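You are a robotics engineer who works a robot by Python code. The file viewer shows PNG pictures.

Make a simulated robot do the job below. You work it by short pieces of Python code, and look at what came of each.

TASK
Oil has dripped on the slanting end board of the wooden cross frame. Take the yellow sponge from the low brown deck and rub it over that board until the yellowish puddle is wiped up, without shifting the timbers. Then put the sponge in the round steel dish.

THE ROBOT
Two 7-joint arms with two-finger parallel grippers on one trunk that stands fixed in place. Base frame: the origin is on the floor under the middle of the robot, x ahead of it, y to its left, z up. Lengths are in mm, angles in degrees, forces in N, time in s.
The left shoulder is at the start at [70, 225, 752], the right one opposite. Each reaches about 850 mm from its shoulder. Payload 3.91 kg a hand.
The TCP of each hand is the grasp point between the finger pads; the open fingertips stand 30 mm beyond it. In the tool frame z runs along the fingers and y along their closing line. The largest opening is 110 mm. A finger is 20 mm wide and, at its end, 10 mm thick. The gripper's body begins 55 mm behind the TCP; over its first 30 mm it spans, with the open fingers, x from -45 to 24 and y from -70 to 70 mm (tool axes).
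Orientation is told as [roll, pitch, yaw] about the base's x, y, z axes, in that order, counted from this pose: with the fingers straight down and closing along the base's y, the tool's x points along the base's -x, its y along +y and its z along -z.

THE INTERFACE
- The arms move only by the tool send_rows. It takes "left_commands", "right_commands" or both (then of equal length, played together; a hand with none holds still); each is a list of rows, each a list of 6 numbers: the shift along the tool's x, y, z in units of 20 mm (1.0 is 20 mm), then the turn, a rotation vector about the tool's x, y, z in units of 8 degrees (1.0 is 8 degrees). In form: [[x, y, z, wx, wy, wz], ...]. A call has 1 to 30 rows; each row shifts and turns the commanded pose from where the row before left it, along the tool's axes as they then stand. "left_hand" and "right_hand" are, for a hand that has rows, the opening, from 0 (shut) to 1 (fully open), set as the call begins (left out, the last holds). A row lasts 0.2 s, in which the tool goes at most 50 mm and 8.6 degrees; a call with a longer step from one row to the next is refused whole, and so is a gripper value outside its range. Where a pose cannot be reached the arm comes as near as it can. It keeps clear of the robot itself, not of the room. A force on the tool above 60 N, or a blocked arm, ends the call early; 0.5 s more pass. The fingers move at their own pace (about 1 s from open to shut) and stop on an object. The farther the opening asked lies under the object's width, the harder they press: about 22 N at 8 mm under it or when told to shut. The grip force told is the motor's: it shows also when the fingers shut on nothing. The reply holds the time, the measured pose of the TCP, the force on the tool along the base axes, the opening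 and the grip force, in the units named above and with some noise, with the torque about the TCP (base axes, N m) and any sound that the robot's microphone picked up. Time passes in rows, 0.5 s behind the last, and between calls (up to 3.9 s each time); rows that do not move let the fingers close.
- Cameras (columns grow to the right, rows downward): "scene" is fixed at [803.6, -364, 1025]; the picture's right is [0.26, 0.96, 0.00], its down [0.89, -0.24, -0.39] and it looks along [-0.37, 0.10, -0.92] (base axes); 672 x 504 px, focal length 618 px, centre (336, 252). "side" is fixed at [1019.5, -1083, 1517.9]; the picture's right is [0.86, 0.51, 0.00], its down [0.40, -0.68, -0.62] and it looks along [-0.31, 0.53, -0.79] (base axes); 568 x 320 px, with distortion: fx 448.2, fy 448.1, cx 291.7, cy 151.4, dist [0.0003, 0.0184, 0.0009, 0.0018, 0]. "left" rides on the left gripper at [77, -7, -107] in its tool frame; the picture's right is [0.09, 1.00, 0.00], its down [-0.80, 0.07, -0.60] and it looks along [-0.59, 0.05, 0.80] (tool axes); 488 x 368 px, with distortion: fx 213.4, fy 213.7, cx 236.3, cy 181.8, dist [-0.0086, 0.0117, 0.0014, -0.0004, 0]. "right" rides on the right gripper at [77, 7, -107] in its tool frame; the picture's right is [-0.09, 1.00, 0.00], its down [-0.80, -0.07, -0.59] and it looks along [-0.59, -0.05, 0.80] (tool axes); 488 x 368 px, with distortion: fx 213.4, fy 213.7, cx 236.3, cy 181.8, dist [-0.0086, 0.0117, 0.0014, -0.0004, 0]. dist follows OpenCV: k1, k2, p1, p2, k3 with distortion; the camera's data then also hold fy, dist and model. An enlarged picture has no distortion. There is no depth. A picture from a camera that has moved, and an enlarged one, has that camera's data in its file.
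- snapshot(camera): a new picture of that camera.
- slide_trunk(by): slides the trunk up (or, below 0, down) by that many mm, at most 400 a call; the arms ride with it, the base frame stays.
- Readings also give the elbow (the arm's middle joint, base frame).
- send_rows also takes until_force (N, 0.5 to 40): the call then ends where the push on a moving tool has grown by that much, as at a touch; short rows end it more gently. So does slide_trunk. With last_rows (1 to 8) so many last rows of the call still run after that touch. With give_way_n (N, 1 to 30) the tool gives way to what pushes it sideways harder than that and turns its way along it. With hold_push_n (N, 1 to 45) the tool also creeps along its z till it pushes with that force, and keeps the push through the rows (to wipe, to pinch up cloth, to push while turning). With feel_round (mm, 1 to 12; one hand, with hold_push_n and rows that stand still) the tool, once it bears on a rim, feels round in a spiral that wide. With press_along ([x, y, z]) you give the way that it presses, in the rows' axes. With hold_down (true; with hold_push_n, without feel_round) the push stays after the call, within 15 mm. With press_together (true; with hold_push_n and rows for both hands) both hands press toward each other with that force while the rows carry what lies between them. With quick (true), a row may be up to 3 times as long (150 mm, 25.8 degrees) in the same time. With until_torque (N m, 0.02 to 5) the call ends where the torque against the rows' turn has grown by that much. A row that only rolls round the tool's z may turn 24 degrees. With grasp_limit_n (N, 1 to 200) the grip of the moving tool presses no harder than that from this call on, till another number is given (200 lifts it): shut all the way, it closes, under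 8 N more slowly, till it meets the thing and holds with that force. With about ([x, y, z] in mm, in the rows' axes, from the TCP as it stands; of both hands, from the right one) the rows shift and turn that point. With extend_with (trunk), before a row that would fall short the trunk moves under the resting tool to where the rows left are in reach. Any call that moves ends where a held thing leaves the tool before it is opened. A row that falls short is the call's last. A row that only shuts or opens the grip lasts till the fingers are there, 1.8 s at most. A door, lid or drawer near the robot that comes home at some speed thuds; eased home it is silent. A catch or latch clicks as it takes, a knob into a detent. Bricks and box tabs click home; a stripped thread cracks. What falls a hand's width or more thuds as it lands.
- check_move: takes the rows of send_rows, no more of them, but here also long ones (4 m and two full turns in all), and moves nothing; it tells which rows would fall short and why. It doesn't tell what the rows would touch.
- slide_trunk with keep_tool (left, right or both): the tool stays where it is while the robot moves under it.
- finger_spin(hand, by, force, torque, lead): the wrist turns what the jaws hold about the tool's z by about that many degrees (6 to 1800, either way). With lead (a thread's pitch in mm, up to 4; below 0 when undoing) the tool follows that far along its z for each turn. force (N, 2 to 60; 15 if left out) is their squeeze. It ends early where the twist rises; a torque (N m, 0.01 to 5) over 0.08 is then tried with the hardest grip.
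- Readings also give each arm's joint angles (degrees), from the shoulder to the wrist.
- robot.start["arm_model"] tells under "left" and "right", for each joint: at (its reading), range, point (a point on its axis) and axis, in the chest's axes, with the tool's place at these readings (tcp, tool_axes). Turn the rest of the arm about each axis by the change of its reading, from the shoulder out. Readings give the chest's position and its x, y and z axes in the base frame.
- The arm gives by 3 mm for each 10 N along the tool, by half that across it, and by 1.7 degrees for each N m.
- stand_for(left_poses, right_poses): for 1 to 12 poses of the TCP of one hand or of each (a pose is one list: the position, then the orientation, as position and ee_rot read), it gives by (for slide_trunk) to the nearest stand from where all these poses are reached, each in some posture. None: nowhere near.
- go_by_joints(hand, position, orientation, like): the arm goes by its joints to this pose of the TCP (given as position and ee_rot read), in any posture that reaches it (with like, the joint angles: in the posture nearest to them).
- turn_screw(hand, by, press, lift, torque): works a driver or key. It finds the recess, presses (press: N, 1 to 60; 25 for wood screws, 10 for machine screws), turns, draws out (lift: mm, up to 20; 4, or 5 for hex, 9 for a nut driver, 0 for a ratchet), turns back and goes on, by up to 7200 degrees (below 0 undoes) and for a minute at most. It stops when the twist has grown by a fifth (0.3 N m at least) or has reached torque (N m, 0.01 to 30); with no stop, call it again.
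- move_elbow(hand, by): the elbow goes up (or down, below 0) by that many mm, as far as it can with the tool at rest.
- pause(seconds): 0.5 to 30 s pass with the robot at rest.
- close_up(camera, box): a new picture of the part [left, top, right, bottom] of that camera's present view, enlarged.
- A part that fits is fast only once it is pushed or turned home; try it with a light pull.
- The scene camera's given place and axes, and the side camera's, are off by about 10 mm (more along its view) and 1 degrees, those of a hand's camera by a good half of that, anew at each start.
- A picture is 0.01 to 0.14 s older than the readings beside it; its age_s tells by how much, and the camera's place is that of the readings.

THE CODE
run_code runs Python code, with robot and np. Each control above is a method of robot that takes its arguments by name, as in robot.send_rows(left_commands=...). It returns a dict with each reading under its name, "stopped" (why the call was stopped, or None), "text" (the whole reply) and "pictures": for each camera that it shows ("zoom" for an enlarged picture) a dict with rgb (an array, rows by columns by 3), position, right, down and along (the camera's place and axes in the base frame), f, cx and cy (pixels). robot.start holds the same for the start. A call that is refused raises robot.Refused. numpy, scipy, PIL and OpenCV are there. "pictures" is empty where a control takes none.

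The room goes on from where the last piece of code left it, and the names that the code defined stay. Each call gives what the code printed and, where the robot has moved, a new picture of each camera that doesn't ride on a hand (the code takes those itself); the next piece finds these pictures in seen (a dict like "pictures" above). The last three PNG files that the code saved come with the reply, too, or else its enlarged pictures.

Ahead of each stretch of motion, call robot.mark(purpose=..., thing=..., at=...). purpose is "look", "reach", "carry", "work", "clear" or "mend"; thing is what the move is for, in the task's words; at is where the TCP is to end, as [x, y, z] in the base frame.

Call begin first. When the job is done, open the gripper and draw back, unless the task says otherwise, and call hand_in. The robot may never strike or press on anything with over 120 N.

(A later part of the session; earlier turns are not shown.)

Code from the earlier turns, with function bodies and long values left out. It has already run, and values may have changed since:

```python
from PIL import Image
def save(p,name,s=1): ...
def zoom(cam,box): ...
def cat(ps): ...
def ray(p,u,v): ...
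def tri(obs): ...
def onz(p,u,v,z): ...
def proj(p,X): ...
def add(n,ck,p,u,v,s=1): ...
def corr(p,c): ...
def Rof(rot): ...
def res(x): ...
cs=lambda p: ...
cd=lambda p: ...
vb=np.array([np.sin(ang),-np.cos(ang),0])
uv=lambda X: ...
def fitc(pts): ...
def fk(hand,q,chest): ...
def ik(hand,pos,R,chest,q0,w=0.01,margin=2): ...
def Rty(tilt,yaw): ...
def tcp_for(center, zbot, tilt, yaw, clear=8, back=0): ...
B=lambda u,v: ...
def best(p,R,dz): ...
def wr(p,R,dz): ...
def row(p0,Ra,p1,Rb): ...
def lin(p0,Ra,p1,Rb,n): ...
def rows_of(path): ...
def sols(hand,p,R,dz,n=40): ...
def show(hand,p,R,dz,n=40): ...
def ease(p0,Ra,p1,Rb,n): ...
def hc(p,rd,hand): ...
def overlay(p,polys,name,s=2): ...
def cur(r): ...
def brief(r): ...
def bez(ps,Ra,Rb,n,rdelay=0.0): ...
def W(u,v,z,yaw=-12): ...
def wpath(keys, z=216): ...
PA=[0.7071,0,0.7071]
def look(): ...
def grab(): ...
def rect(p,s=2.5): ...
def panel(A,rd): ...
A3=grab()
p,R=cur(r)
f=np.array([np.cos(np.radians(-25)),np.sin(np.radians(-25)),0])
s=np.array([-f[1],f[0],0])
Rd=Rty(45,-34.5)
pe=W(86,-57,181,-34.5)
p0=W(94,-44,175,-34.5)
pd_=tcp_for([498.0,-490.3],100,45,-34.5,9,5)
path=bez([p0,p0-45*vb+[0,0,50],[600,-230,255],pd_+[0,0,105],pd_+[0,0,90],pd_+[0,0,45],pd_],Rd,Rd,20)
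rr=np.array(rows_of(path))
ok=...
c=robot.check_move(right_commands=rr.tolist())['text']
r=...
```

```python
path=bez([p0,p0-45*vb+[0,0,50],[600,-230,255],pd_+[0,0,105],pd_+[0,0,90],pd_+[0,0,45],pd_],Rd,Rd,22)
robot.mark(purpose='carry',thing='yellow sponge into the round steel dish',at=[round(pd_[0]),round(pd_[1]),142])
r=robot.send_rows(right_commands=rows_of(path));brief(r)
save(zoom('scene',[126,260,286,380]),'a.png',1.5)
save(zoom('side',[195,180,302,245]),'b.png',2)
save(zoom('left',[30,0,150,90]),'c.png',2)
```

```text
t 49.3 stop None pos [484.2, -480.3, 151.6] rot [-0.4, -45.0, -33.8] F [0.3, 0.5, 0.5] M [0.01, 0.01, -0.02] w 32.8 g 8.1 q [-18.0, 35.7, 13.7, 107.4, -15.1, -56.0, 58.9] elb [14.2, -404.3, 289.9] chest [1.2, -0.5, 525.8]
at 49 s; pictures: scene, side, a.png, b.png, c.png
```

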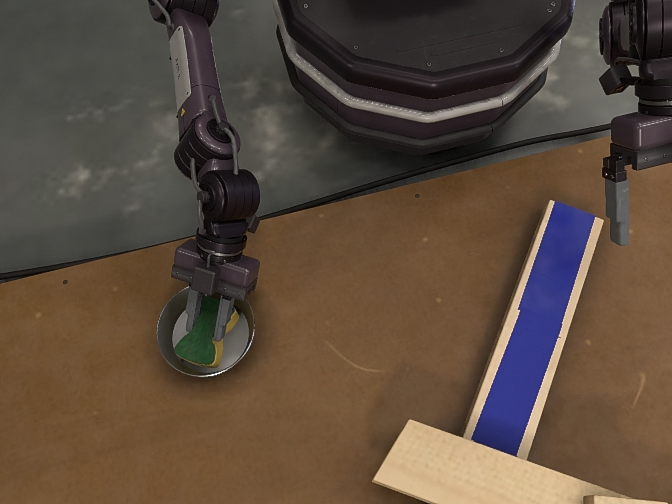

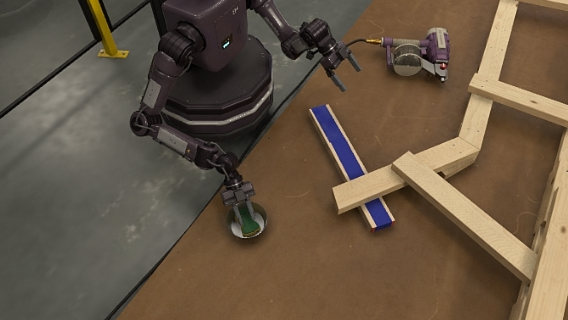

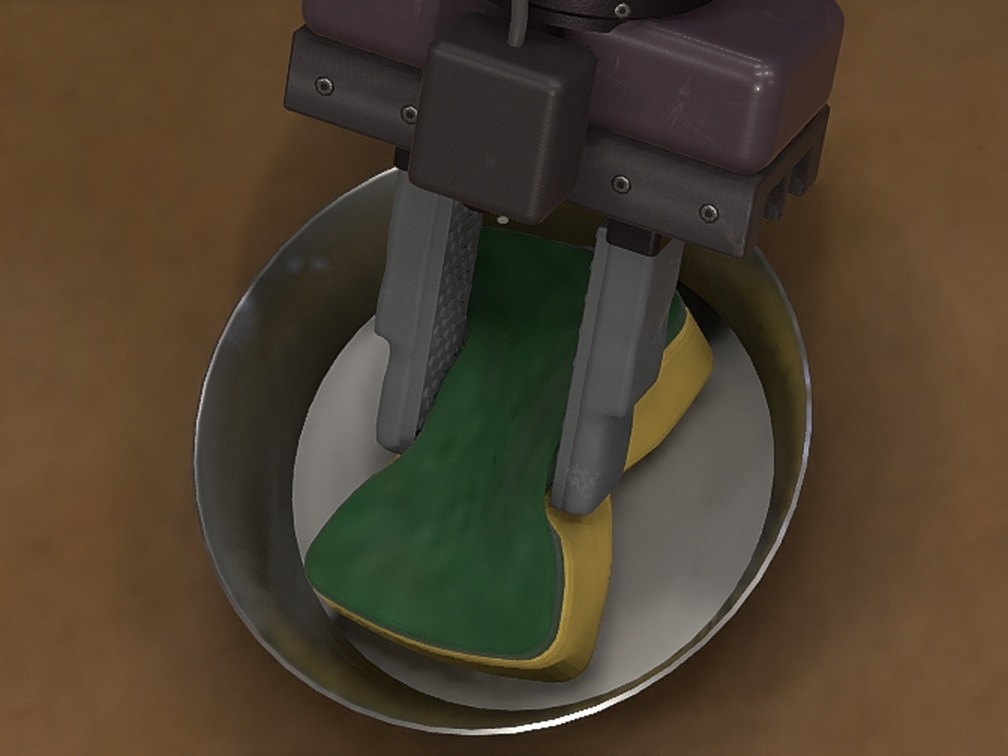

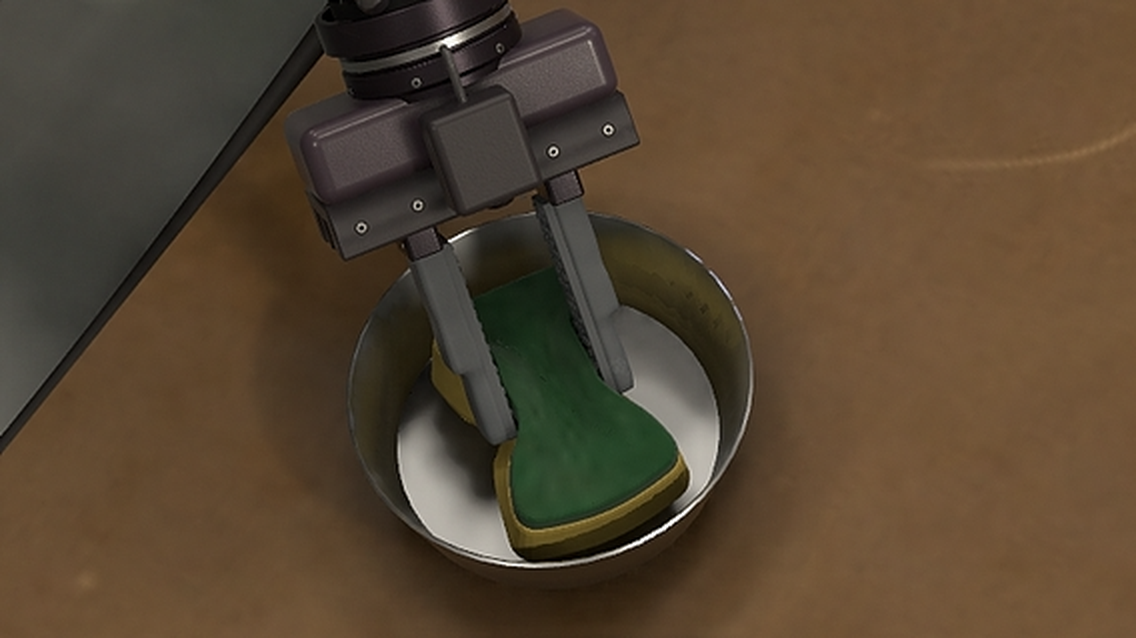

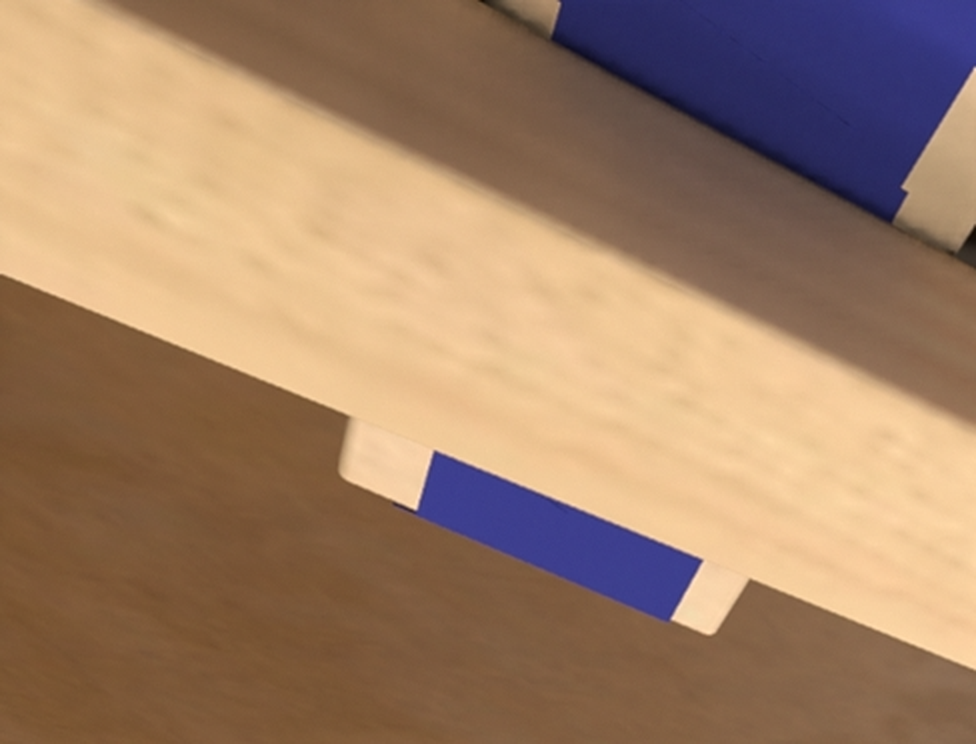

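```python
r=robot.send_rows(right_commands=rows_of(lin(pd_,Rd,pd_+[-1,0.5,-11],Rd,3)),until_force=3);brief(r)
if r['right_position'][2]<146:
    p,R=cur(r);pe=p-45*vb+[0,0,125]
    robot.mark(purpose='clear',thing='yellow sponge in the round steel dish',at=pe.round().tolist())
    r=robot.send_rows(right_commands=[[0]*6],right_hand=0.7);brief(r)
    r=robot.send_rows(right_commands=rows_of(bez([p,p+[0,0,70],pe],Rd,Rd,7)));brief(r)
save(zoom('scene',[126,260,286,380]),'a.png',1.5)
save(zoom('side',[195,160,420,260]),'b.png',2)
S1=robot.snapshot(camera='side')['pictures']['side'];S2=robot.snapshot(camera='scene')['pictures']['scene']
bl=lambda a,b:((a['rgb'].astype(int)+b['rgb'])//2).astype(np.uint8)
Image.fromarray(cat([{'rgb':bl(S2,robot.start['pictures']['scene'])},{'rgb':bl(S1,robot.start['pictures']['side'])}])).save('c.png')
```

```text
t 50.5 stop stopped in row 3 (right hand): the force on the tool changed by as much as was asked; the commanded pose now lies on the row's line, as far along as the tool got pos [484.1, -481.3, 146.4] rot [-0.3, -45.0, -34.1] F [1.1, -0.6, 1.7] M [0.0, 0.0, -0.01] w 33.5 g 8.2 q [-18.3, 35.9, 13.0, 106.9, -13.8, -55.3, 58.5] elb [14.5, -406.5, 292.8] chest [1.1, -0.4, 525.8]
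at 50 s; pictures: scene, side, a.png, b.png, c.png
```

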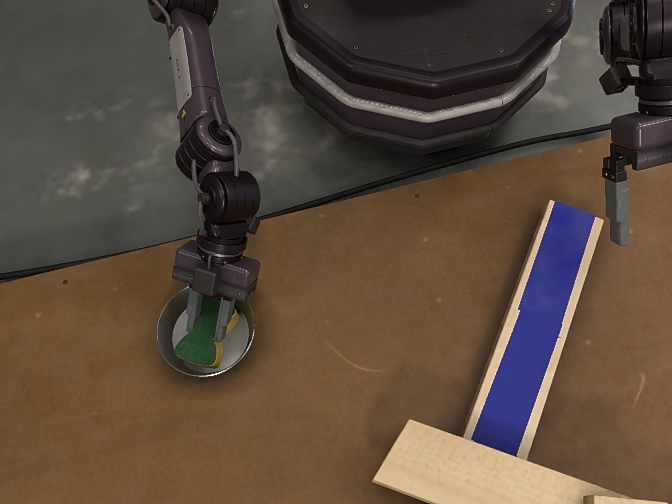

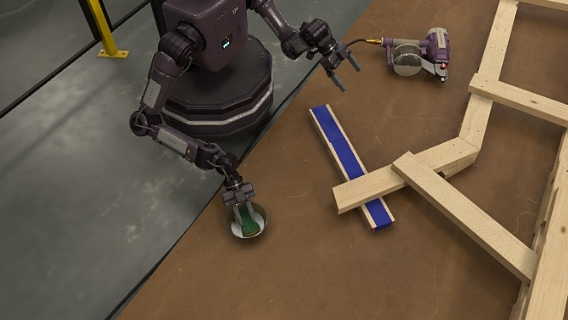

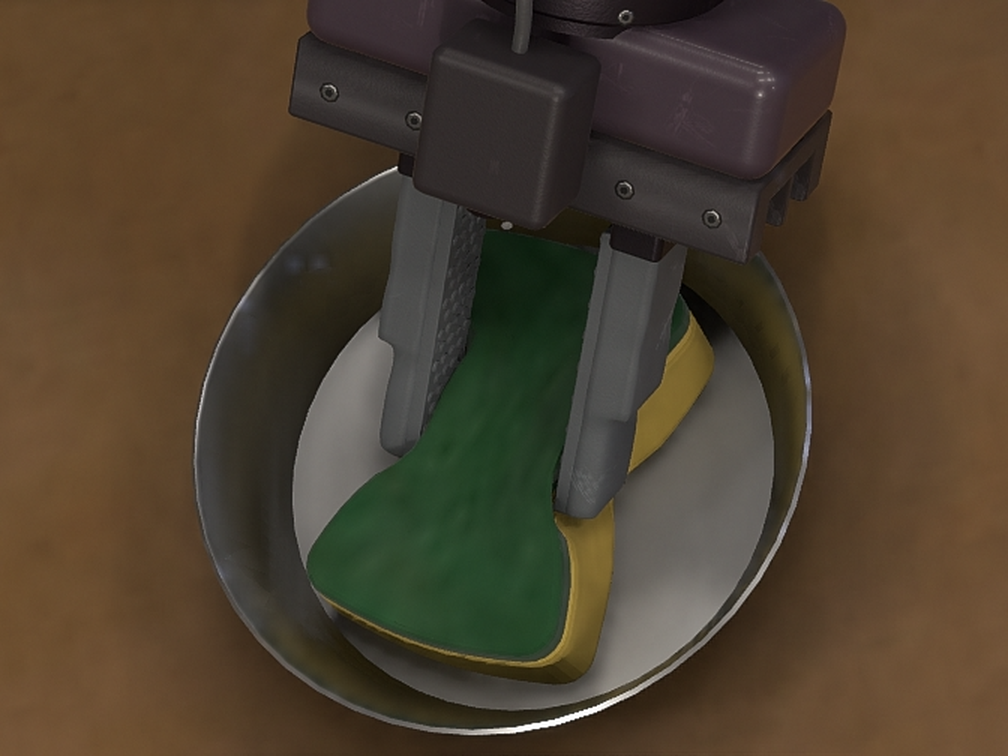

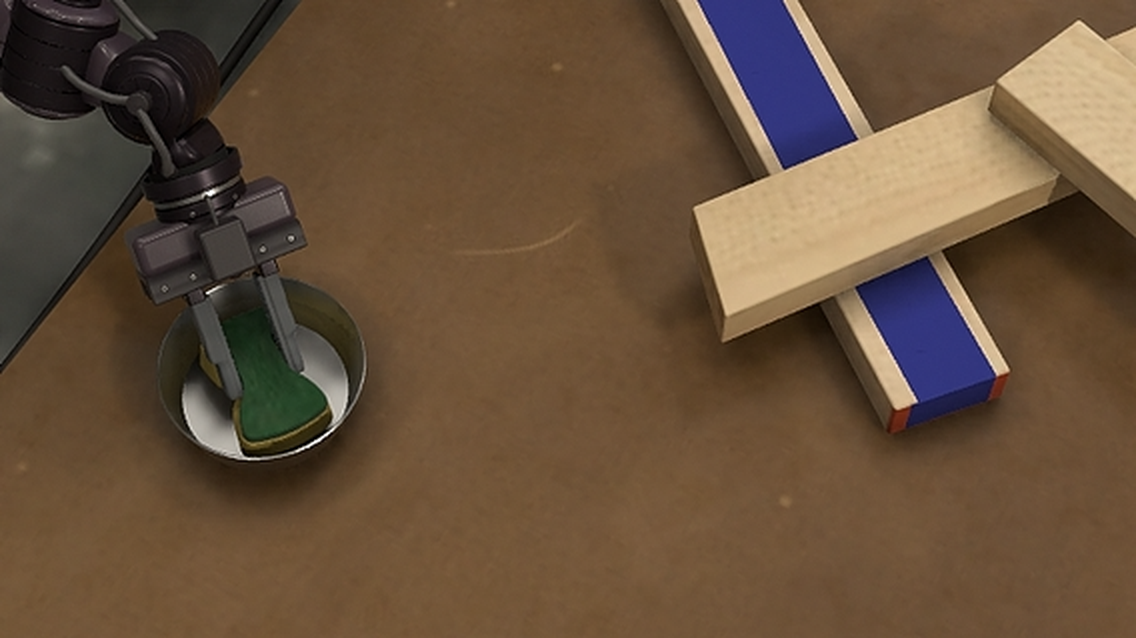

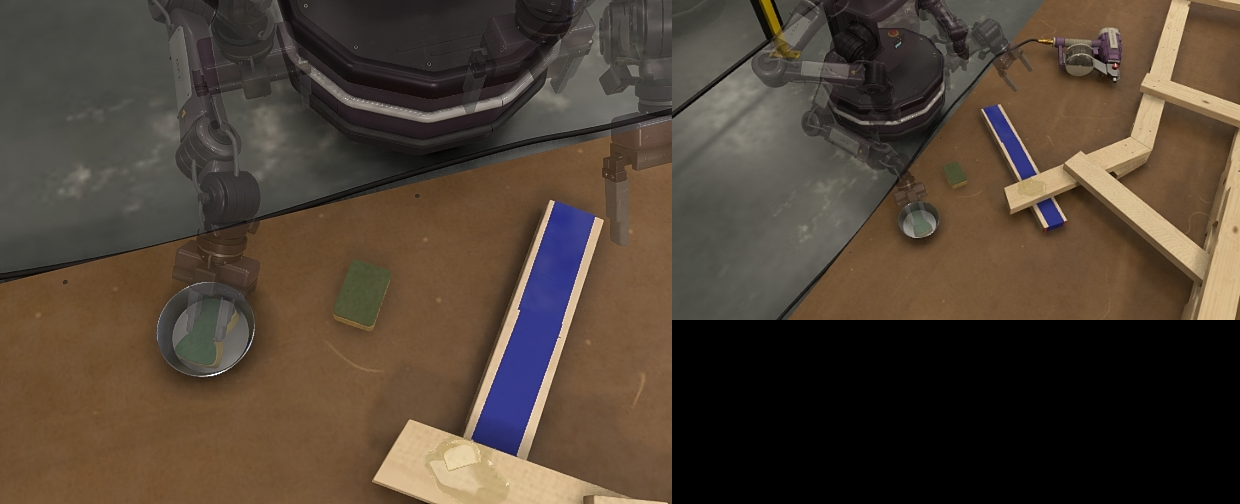

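```python
p,R=cur(r);pe=p-40*vb+[0,0,125]
robot.mark(purpose='clear',thing='yellow sponge in the round steel dish',at=pe.round().tolist())
r=robot.send_rows(right_commands=[[0]*6],right_hand=0.7);brief(r)
r=robot.send_rows(right_commands=rows_of(bez([p,p+[0,0,70],pe],Rd,Rd,7)));brief(r)
save(zoom('scene',[126,260,286,380]),'a.png',1.5)
save(zoom('side',[195,140,420,260]),'b.png',2)
save(zoom('scene',[360,369,540,504]),'c.png',1.5)
```

```text
t 51.5 stop None pos [483.4, -480.1, 145.3] rot [-0.3, -44.8, -33.9] F [0.0, 0.2, -0.2] M [0.03, 0.0, 0.0] w 77.5 g 0.1 q [-18.1, 35.7, 13.1, 106.7, -14.3, -55.4, 58.6] elb [14.1, -405.0, 292.6] chest [1.2, -0.5, 525.8]
t 54.3 stop None pos [448.4, -458.0, 270.8] rot [-0.1, -44.9, -33.9] F [-0.8, 0.2, -0.5] M [0.02, -0.04, -0.01] w 77.5 g 0.2 q [-22.1, 60.7, 26.6, 123.9, -67.3, -55.2, 122.5] elb [34.0, -490.9, 391.1] chest [1.2, -0.6, 525.3]
at 54 s; pictures: scene, side, a.png, b.png, c.png
```

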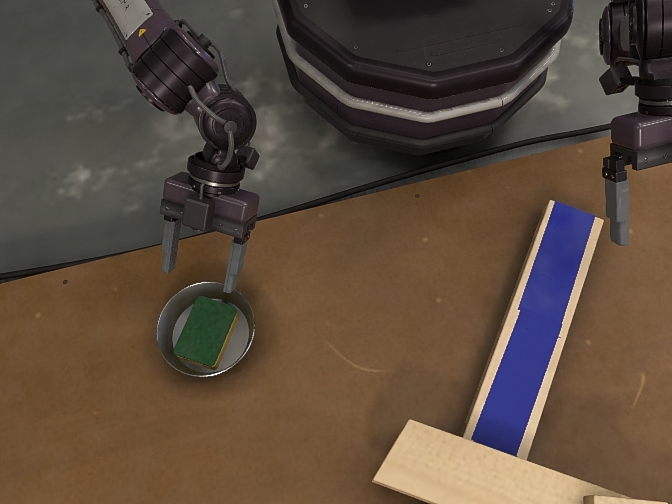

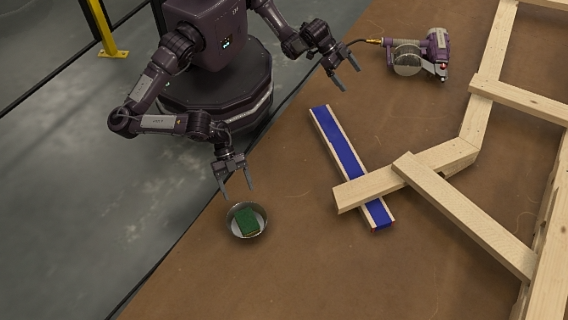

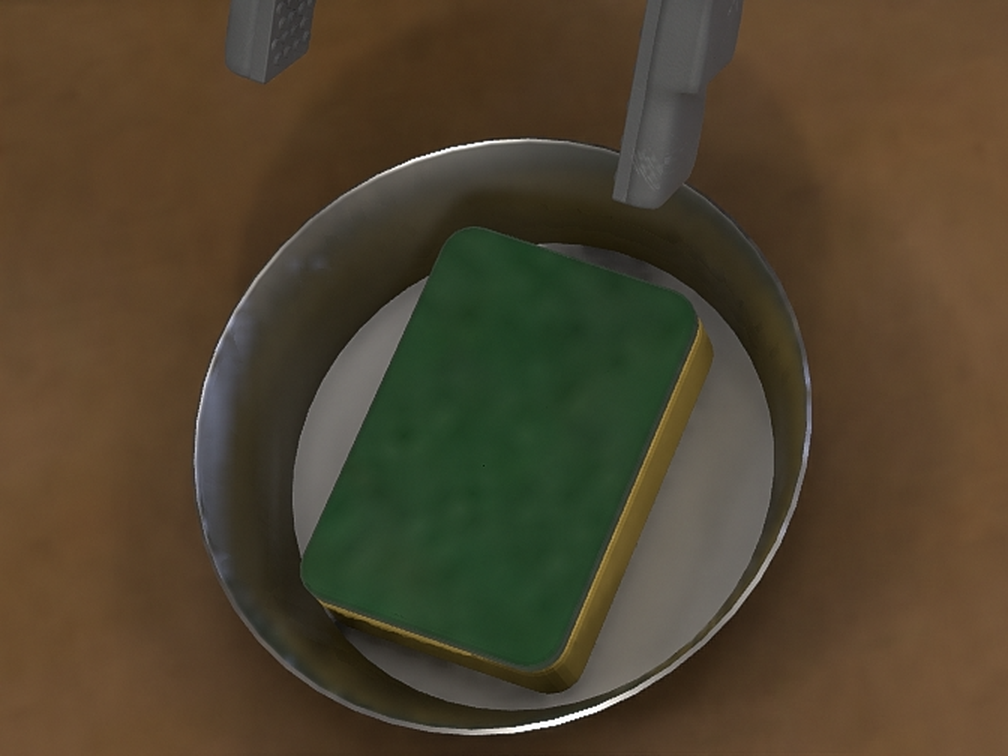

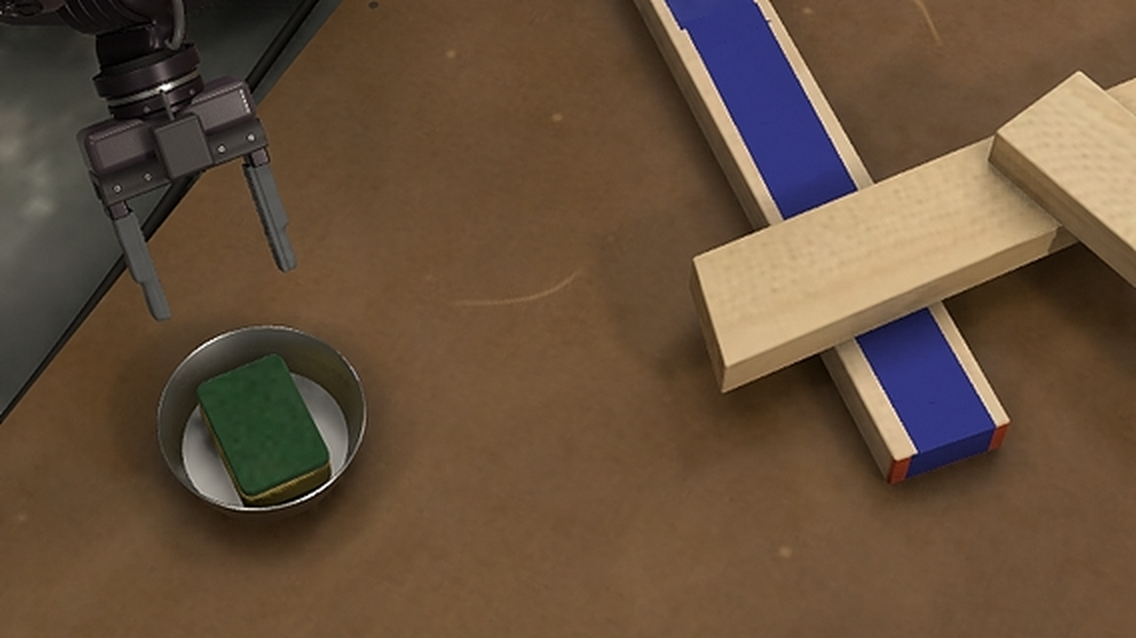

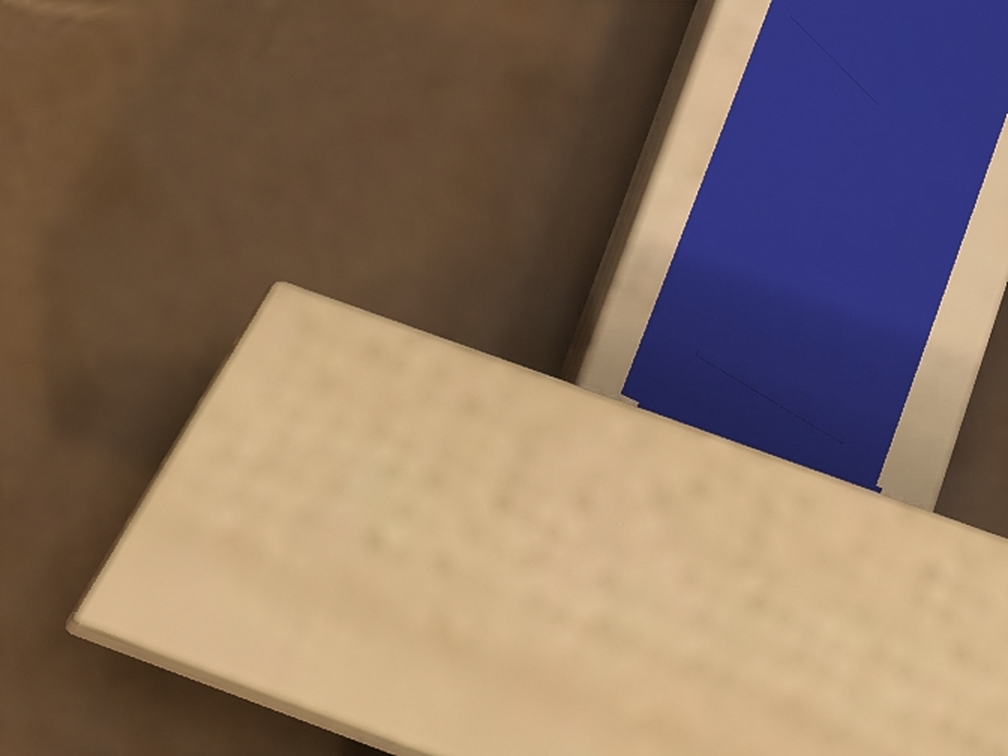

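Request:
hand_in()

```text
Handed in.
```

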